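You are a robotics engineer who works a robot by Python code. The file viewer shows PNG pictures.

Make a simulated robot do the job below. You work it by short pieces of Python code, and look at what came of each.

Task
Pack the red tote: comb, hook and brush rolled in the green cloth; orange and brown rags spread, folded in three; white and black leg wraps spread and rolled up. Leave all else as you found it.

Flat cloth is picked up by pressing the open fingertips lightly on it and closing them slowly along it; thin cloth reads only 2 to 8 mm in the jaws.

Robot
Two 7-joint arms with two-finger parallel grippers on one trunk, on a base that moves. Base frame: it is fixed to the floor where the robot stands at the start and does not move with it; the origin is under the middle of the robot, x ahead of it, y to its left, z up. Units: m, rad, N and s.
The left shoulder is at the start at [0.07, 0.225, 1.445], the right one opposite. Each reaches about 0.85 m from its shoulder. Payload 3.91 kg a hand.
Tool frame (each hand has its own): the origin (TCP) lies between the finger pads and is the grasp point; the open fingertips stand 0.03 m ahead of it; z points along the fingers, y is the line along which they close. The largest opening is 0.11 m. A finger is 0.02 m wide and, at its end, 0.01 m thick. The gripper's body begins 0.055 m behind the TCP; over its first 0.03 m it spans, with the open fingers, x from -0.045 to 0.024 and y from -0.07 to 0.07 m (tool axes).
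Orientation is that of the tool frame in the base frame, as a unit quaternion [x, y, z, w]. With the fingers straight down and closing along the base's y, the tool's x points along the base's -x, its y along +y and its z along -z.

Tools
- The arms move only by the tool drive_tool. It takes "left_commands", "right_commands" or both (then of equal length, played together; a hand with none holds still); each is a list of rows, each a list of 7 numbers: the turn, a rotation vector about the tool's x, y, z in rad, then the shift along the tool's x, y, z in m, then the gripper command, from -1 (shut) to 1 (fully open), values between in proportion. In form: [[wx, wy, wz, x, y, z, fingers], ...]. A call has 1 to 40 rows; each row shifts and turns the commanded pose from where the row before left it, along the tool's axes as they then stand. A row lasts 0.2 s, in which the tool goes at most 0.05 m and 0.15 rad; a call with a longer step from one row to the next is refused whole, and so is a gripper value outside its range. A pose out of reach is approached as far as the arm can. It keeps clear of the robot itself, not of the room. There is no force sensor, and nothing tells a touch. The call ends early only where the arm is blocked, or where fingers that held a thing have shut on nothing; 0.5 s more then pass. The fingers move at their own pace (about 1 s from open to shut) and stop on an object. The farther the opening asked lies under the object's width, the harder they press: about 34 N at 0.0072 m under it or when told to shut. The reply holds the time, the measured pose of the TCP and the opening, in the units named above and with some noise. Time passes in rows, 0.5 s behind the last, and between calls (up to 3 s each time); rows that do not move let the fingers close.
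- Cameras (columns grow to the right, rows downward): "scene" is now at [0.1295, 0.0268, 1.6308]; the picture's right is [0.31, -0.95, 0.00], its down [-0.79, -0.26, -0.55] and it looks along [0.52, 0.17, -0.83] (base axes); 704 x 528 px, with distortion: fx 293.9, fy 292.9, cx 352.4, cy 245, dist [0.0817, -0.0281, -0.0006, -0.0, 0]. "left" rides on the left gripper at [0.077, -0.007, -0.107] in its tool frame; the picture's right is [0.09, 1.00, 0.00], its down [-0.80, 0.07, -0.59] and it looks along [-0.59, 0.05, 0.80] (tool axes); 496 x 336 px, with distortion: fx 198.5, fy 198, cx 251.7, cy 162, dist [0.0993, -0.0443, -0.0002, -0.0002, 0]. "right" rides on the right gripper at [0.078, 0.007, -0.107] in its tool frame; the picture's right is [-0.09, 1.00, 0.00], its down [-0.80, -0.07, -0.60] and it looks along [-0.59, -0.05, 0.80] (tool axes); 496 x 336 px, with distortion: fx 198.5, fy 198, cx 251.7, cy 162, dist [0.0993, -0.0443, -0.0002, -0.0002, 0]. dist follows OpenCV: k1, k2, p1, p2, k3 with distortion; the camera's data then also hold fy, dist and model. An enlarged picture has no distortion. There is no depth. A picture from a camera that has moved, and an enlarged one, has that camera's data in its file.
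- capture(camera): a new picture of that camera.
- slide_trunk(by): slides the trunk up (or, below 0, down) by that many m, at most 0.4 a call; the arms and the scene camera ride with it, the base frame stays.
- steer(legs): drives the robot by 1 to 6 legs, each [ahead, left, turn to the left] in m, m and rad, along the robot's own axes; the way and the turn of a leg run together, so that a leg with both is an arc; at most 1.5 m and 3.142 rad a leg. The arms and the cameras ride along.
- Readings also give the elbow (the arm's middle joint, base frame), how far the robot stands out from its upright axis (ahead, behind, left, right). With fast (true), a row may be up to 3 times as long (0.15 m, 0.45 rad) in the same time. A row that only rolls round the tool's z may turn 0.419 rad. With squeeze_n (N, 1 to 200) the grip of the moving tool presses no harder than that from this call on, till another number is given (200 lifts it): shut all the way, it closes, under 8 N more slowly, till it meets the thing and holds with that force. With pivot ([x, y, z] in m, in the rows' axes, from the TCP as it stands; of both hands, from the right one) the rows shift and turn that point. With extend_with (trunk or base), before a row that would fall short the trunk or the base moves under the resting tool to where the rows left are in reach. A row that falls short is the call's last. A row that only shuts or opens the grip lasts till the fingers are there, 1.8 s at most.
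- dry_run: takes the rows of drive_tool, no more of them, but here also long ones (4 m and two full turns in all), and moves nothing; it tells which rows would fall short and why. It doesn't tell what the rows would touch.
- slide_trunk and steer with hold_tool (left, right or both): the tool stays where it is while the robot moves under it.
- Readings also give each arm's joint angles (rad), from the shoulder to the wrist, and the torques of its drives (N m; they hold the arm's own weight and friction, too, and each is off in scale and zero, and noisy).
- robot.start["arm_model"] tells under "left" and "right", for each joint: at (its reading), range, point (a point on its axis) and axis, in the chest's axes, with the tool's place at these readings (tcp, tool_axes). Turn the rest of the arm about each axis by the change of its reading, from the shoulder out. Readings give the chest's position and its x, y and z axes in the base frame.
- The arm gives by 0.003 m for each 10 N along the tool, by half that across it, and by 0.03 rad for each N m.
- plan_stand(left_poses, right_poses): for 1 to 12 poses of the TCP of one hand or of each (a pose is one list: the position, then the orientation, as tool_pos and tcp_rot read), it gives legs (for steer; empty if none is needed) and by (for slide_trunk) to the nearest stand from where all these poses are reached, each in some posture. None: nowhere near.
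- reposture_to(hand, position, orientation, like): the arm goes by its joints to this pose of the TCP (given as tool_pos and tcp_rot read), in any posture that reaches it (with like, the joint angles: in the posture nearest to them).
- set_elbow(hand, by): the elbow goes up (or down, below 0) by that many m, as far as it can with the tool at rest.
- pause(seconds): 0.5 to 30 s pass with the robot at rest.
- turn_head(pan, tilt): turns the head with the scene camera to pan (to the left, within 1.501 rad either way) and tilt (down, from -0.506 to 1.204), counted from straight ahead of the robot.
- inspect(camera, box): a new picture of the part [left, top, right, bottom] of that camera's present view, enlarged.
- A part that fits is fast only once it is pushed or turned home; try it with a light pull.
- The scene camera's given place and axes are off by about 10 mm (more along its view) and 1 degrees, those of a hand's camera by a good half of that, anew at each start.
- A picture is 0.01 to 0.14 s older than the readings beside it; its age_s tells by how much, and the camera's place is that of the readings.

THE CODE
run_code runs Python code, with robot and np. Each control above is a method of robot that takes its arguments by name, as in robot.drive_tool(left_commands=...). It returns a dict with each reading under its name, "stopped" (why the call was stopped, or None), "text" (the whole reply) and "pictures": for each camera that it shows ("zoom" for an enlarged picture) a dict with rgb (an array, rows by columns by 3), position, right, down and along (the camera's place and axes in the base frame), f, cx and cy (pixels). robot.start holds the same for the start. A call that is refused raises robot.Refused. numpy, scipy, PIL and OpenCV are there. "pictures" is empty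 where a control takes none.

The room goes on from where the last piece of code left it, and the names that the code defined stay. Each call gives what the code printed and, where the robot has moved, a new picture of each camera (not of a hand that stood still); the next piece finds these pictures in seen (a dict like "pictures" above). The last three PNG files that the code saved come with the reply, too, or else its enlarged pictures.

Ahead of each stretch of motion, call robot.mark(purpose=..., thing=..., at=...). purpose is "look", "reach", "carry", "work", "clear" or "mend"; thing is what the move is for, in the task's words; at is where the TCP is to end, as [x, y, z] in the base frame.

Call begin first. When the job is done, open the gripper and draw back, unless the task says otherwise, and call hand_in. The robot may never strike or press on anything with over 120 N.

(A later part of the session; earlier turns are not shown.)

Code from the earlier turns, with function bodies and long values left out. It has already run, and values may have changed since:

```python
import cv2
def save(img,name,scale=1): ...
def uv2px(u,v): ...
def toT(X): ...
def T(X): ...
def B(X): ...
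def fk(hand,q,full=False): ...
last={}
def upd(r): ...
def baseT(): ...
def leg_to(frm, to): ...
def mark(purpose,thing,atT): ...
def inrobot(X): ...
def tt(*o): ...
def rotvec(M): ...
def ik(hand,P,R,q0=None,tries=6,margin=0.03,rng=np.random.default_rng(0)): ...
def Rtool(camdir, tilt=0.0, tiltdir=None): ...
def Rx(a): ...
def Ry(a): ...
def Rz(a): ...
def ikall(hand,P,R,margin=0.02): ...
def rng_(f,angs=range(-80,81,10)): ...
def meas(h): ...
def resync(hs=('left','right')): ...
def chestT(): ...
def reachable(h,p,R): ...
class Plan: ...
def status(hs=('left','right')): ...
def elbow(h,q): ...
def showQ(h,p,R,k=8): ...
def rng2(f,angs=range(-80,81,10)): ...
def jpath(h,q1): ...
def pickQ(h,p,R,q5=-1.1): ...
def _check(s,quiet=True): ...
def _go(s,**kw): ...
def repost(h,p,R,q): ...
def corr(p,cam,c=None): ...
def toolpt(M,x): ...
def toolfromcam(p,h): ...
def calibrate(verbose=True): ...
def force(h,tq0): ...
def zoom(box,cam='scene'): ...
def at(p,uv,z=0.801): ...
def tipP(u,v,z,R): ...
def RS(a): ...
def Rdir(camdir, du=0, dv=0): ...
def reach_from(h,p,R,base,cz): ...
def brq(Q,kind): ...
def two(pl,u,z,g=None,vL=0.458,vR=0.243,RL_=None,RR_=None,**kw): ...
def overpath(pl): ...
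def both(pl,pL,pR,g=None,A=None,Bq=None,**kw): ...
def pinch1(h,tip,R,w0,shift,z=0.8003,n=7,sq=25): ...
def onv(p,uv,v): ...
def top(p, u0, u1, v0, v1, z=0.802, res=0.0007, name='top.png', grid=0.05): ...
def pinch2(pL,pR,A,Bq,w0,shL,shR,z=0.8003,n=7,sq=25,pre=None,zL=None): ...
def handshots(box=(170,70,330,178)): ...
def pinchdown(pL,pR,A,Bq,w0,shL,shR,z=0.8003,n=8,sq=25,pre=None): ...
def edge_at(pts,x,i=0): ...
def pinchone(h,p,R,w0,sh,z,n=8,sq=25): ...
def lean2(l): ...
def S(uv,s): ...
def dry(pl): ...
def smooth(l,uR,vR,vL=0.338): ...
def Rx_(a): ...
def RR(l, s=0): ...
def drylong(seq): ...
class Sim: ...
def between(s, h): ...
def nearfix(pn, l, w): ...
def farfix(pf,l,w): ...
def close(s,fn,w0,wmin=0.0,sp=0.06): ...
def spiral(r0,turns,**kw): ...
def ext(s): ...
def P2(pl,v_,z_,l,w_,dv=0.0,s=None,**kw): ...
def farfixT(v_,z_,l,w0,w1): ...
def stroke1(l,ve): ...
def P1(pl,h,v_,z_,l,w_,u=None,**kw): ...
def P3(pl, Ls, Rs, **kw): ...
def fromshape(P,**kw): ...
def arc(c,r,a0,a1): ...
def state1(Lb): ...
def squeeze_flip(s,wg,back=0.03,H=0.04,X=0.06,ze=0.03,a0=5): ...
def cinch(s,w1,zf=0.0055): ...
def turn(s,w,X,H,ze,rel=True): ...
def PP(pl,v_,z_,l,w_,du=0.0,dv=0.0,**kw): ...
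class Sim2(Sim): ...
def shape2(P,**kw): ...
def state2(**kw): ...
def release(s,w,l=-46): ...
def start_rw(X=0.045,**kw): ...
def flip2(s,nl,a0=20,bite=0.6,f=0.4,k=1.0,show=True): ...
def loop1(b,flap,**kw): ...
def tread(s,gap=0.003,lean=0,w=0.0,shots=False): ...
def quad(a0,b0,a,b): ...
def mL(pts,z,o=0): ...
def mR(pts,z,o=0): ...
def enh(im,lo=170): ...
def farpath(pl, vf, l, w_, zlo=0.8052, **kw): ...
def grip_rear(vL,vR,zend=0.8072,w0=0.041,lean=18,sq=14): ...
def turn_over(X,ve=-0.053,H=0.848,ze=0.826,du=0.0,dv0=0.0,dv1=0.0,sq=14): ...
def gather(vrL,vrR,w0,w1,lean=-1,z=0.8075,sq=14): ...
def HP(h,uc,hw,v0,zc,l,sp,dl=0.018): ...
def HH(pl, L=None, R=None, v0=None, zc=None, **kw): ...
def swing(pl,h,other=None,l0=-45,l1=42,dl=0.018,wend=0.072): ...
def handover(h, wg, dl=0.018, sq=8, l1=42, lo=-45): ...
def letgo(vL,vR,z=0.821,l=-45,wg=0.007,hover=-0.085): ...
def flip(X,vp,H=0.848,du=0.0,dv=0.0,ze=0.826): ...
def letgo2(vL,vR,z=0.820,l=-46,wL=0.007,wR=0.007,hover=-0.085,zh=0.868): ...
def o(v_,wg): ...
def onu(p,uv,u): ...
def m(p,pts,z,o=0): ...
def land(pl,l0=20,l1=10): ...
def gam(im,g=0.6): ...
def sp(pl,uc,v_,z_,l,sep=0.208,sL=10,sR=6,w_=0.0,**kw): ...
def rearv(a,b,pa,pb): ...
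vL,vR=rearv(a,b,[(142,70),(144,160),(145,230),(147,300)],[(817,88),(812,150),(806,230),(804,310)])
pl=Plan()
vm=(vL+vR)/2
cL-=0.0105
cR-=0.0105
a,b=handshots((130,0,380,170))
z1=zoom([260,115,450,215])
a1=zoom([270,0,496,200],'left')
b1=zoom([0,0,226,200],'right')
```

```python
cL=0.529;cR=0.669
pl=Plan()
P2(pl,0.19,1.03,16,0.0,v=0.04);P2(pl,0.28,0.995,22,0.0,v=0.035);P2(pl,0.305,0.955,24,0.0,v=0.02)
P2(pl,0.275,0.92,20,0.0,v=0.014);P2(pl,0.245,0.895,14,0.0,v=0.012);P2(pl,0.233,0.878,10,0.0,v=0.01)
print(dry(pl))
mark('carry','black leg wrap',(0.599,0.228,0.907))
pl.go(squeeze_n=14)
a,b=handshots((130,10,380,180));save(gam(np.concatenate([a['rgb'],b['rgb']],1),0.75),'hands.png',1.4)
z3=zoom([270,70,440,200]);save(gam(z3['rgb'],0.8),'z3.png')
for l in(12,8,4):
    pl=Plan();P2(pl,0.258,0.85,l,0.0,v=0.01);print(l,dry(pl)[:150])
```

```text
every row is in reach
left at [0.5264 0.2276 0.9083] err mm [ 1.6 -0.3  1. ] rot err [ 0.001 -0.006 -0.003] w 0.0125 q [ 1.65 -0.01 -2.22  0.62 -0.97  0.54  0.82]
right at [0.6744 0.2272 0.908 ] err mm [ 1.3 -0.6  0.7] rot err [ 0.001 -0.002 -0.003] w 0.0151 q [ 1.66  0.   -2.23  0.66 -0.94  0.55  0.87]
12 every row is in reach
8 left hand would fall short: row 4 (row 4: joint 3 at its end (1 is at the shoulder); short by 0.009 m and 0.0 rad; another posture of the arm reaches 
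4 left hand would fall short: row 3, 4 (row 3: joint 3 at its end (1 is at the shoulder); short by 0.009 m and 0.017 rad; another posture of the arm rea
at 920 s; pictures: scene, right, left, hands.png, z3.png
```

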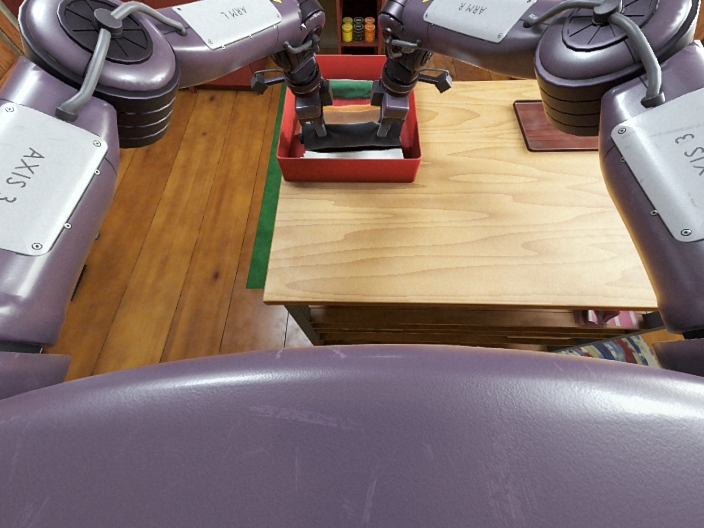

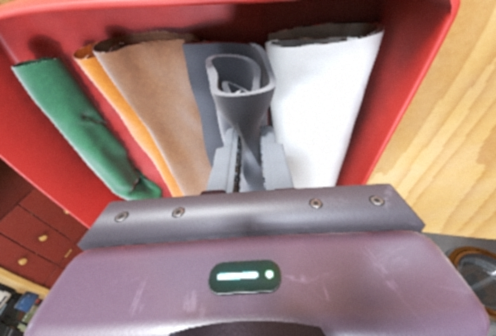

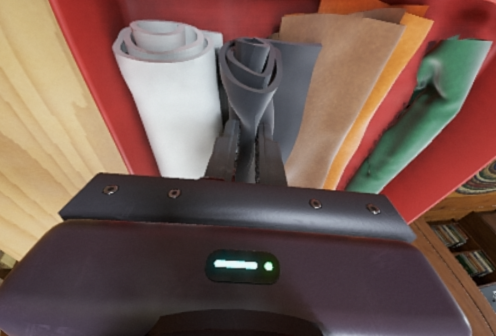

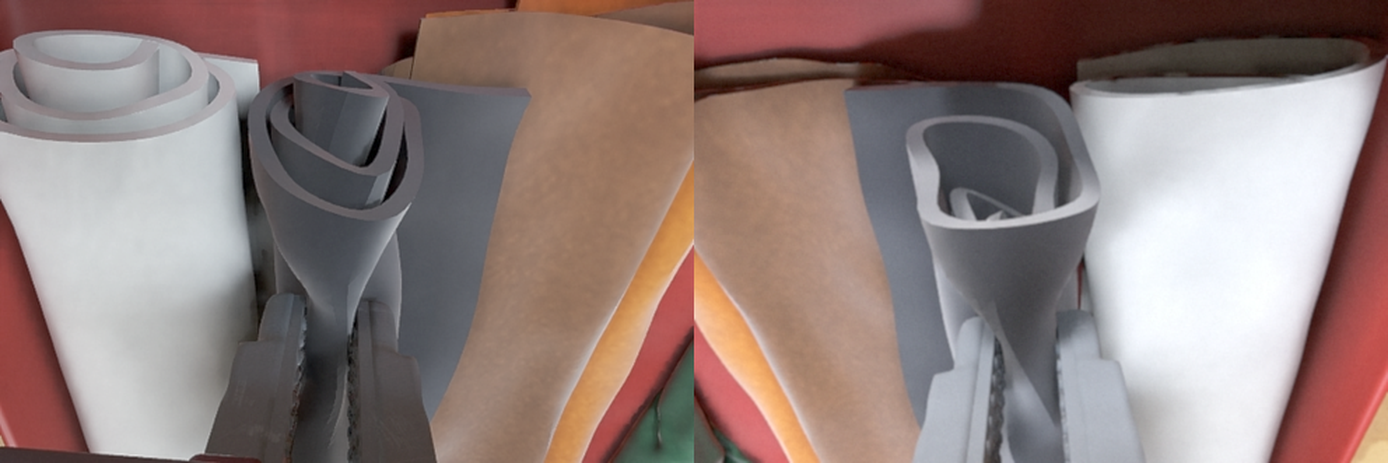

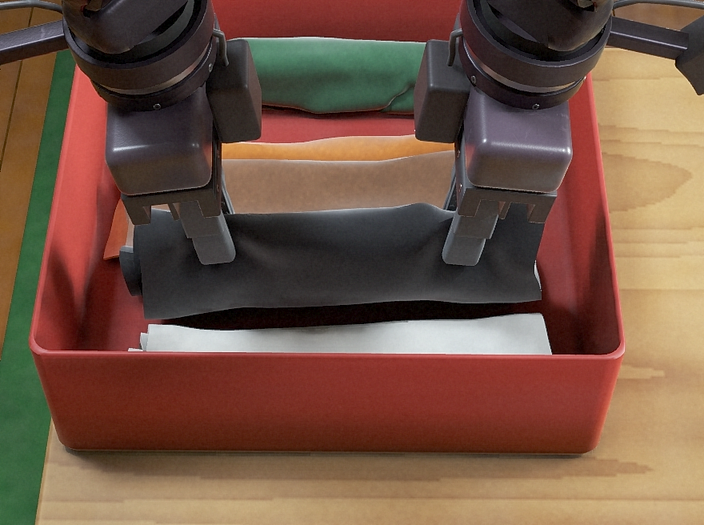

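```python
mark('carry','black leg wrap',(0.599,0.245,0.877))
pl=Plan();P2(pl,0.227,0.866,10,0.0,v=0.008);P2(pl,0.229,0.852,10,0.0,v=0.008);P2(pl,0.25,0.846,11,0.0,v=0.008)
pl.go(squeeze_n=14)
a,b=handshots((130,10,380,180));save(gam(np.concatenate([a['rgb'],b['rgb']],1),0.75),'hands.png',1.4)
z3=zoom([270,70,440,200]);save(gam(z3['rgb'],0.8),'z3.png')
```

```text
left at [0.5259 0.2443 0.8765] err mm [1.1 0.  1.3] rot err [ 0.001 -0.    -0.005] w 0.0125 q [ 1.53 -0.14 -2.37  0.36 -0.88  0.68  0.83]
right at [0.6743 0.2438 0.8757] err mm [ 1.1 -0.5  0.5] rot err [-0.    -0.002 -0.002] w 0.0151 q [ 1.54 -0.11 -2.35  0.41 -0.87  0.65  0.86]
at 922 s; pictures: scene, right, left, hands.png, z3.png
```

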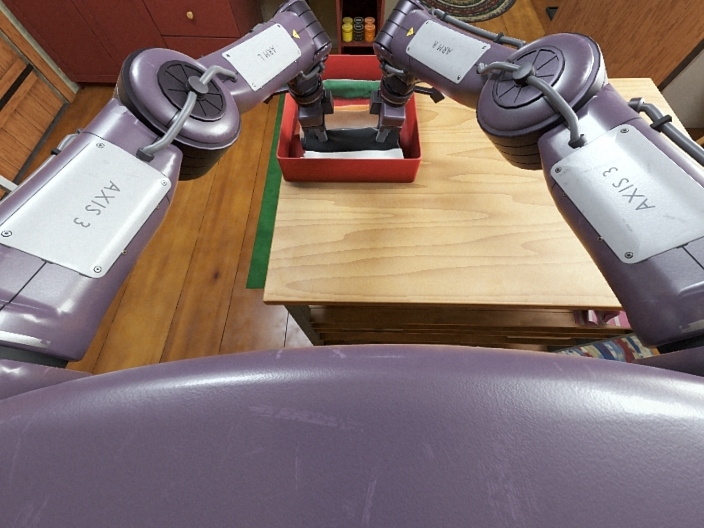

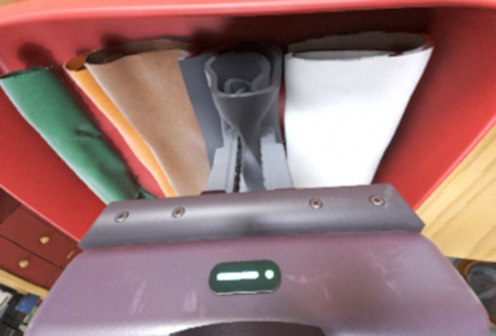

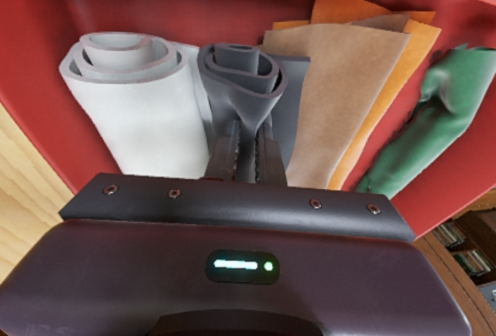

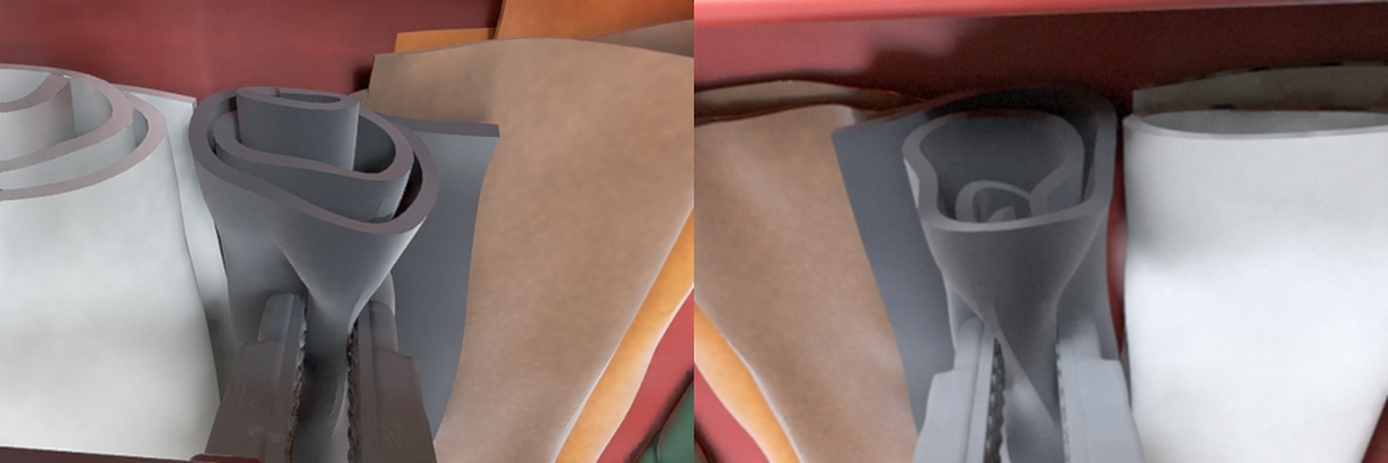

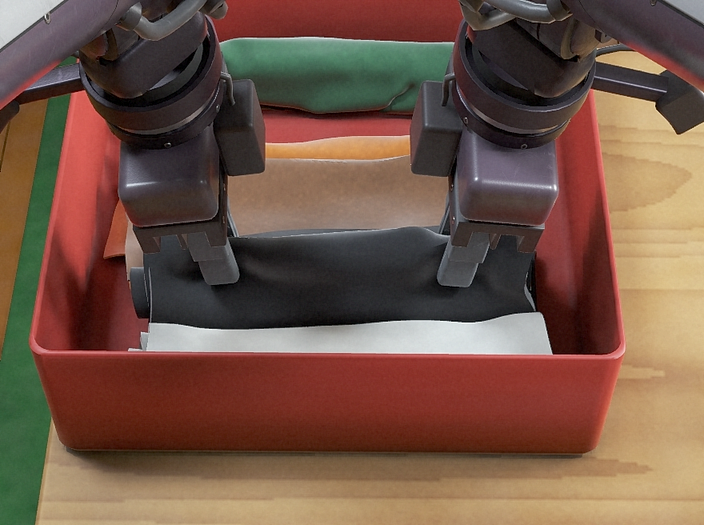

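```python
pl=Plan();P2(pl,0.259,0.846,13,0.0,v=0.006);pl.go(squeeze_n=14)
mark('clear','black leg wrap',(0.599,0.22,0.98))
pl=Plan();P2(pl,0.264,0.848,14,0.034,n=3).hold(3);P2(pl,0.263,0.876,15,0.038,v=0.011);P2(pl,0.235,0.95,14,0.06,v=0.03);pl.go()
a,b=handshots((110,0,400,196));save(gam(np.concatenate([a['rgb'],b['rgb']],1),0.75),'hands.png',1.4)
z3=zoom([270,45,440,195]);save(gam(z3['rgb'],0.8),'z3.png')
```

```text
left at [0.526  0.2525 0.8758] err mm [1.2 0.2 0.9] rot err [ 0.002 -0.003 -0.001] w 0.0125 q [ 1.52 -0.14 -2.36  0.34 -0.85  0.65  0.84]
right at [0.6742 0.2515 0.8752] err mm [ 1.1 -0.9  0.3] rot err [ 0.001 -0.002 -0.004] w 0.0151 q [ 1.53 -0.11 -2.33  0.39 -0.85  0.62  0.85]
left at [0.5258 0.2274 0.9799] err mm [ 0.9 -0.4  1.1] rot err [-0.002  0.003  0.001] w 0.0595 q [ 1.8   0.08 -2.09  0.8  -1.07  0.43  0.83]
right at [0.6746 0.2274 0.9799] err mm [ 1.4 -0.4  1.1] rot err [ 0.    -0.     0.001] w 0.0601 q [ 1.82  0.11 -2.14  0.86 -1.01  0.46  0.88]
at 927 s; pictures: scene, right, left, hands.png, z3.png
```

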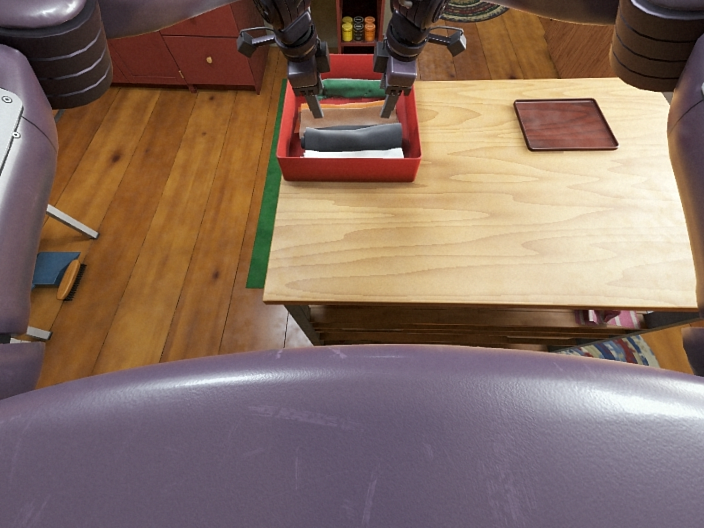

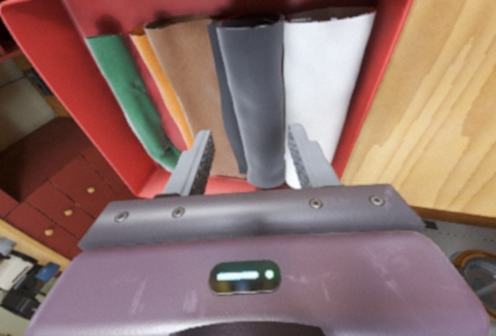

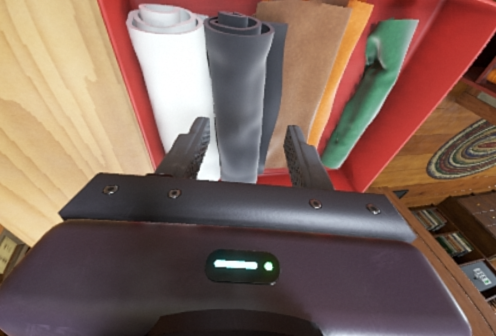

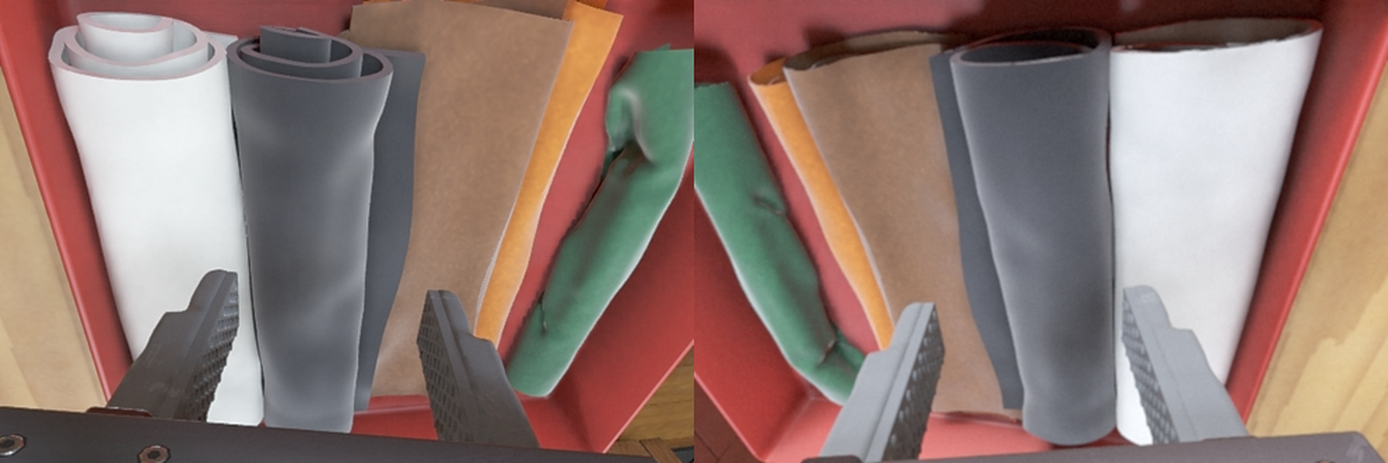

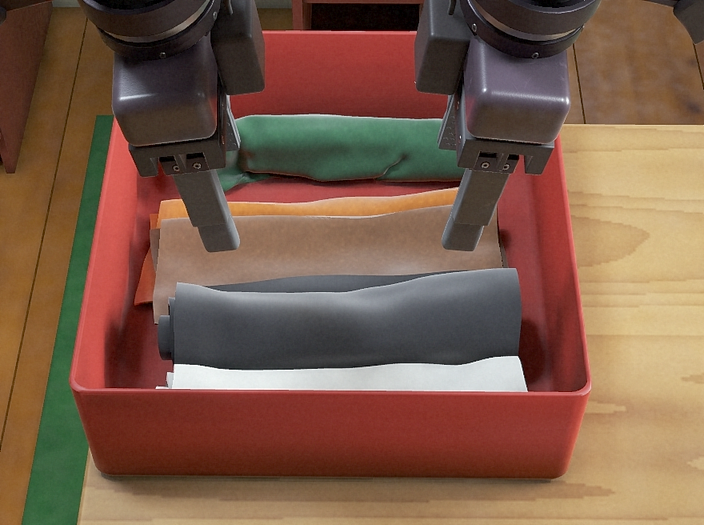

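```python
ga=zoom([300,0,450,180],'left');gb=zoom([70,15,200,185],'right')
save(np.concatenate([ga['rgb'],gb['rgb']],1),'g.png',1.4)
ea=zoom([115,0,300,70],'left');eb=zoom([195,0,385,70],'right')
save(gam(np.concatenate([ea['rgb'],eb['rgb']],1),0.7),'e.png',1.4)
print('black',m(a,[S((228,50),1.4),S((392,62),1.4)],0.84),'tail',m(a,[S((424,53),1.4)],0.83),m(b,[S((931-694,55),1.4)],0.83))
```

```text
black [[0.481, 0.212], [0.482, 0.282]] tail [[0.48, 0.3]] [[0.725, 0.305]]
at 927 s; pictures: g.png, e.png
```

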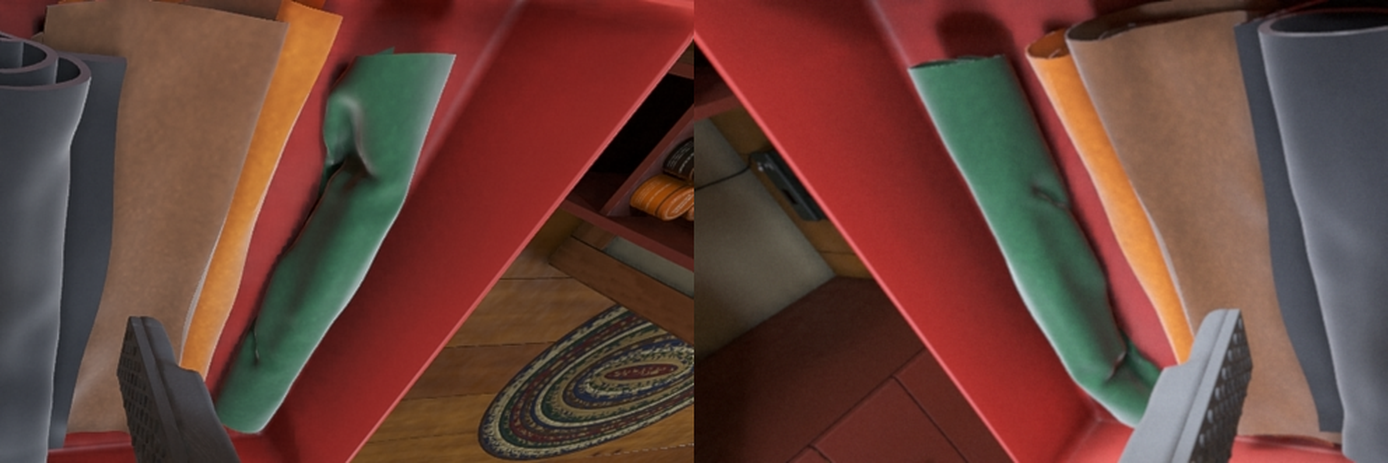

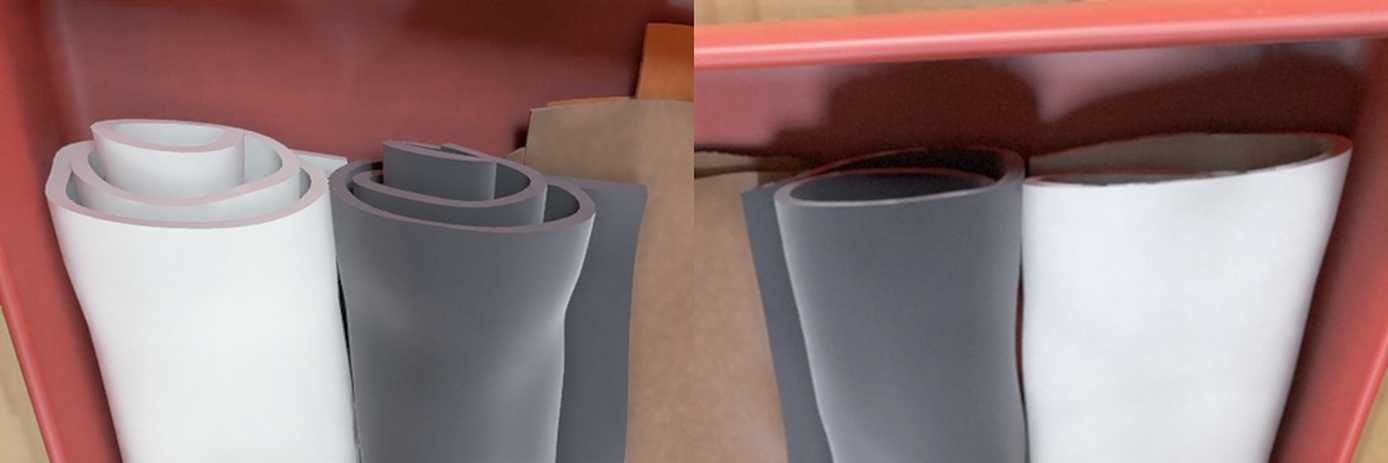

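```python
mark('clear','red tote',(0.61,-0.01,1.06))
A,Bq=RR(14,8)
pl=Plan();both(pl,(0.41,-0.0,1.03),(0.81,-0.0,1.03),0.11,A,Bq,v=0.04,ease=True);print(dry(pl));pl.go(squeeze_n=200)
f1=zoom([265,45,435,195])
upd(robot.pause(seconds=3))
f2=zoom([265,45,435,195]);save(gam(f2['rgb'],0.85),'final.png')
d=np.abs(cv2.GaussianBlur(f1['rgb'].astype(np.float32),(0,0),2)-cv2.GaussianBlur(f2['rgb'].astype(np.float32),(0,0),2)).max(2);print('changed px',(d>25).sum(),d.max())
pS=corr(robot.capture(camera='scene')['pictures']['scene'],'scene')
print('tray',m(pS,[(514,100),(594,99),(618,149),(528,150)],0.81))
```

```text
every row is in reach
left at [ 0.4062 -0.0068  1.0598] err mm [0.4 0.4 1. ] rot err [ 0.001 -0.005 -0.004] w 0.1079 q [ 2.18  0.97 -1.93  2.09 -1.3   0.21  1.11]
right at [ 0.8157 -0.0082  1.0594] err mm [ 1.5 -1.   0.6] rot err [ 0.     0.    -0.003] w 0.1082 q [ 2.23  1.04 -2.    2.1  -1.29  0.22  1.06]
changed px 0 16.046162
tray [[1.061, 0.416], [1.277, 0.409], [1.268, 0.221], [1.051, 0.226]]
at 932 s; pictures: scene, right, left, final.png
```

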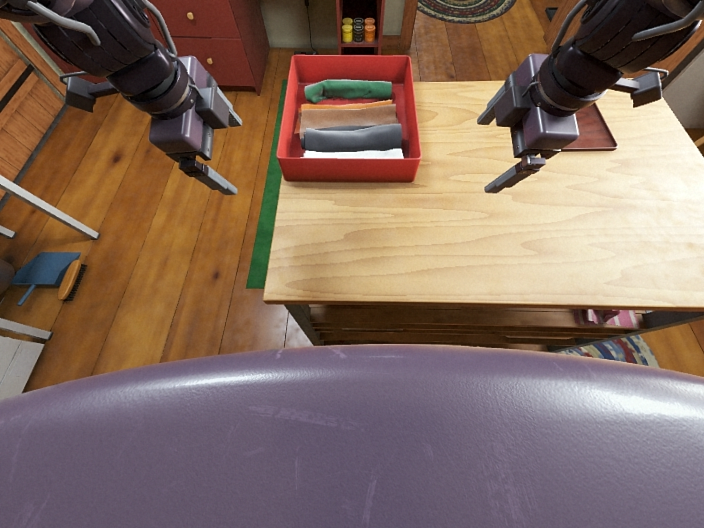

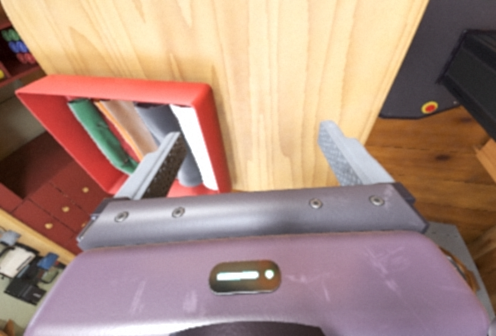

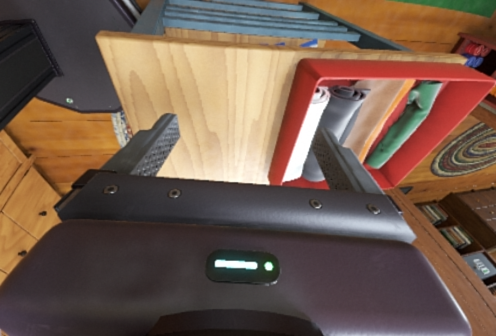

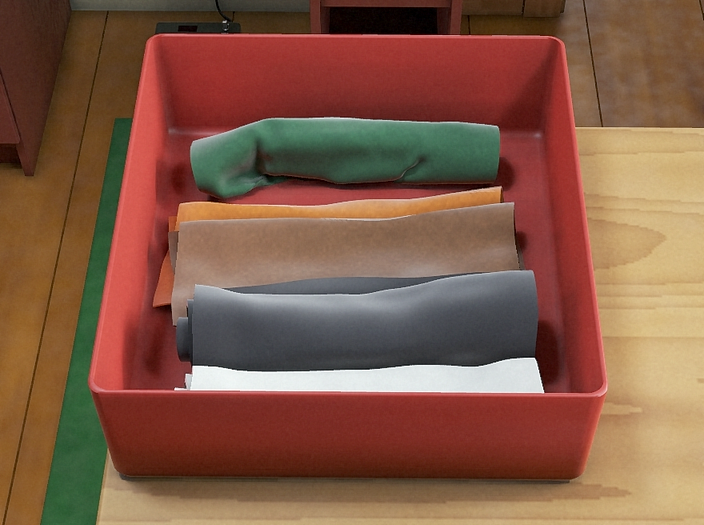

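Request:
hand_in()

```text
Handed in.
```

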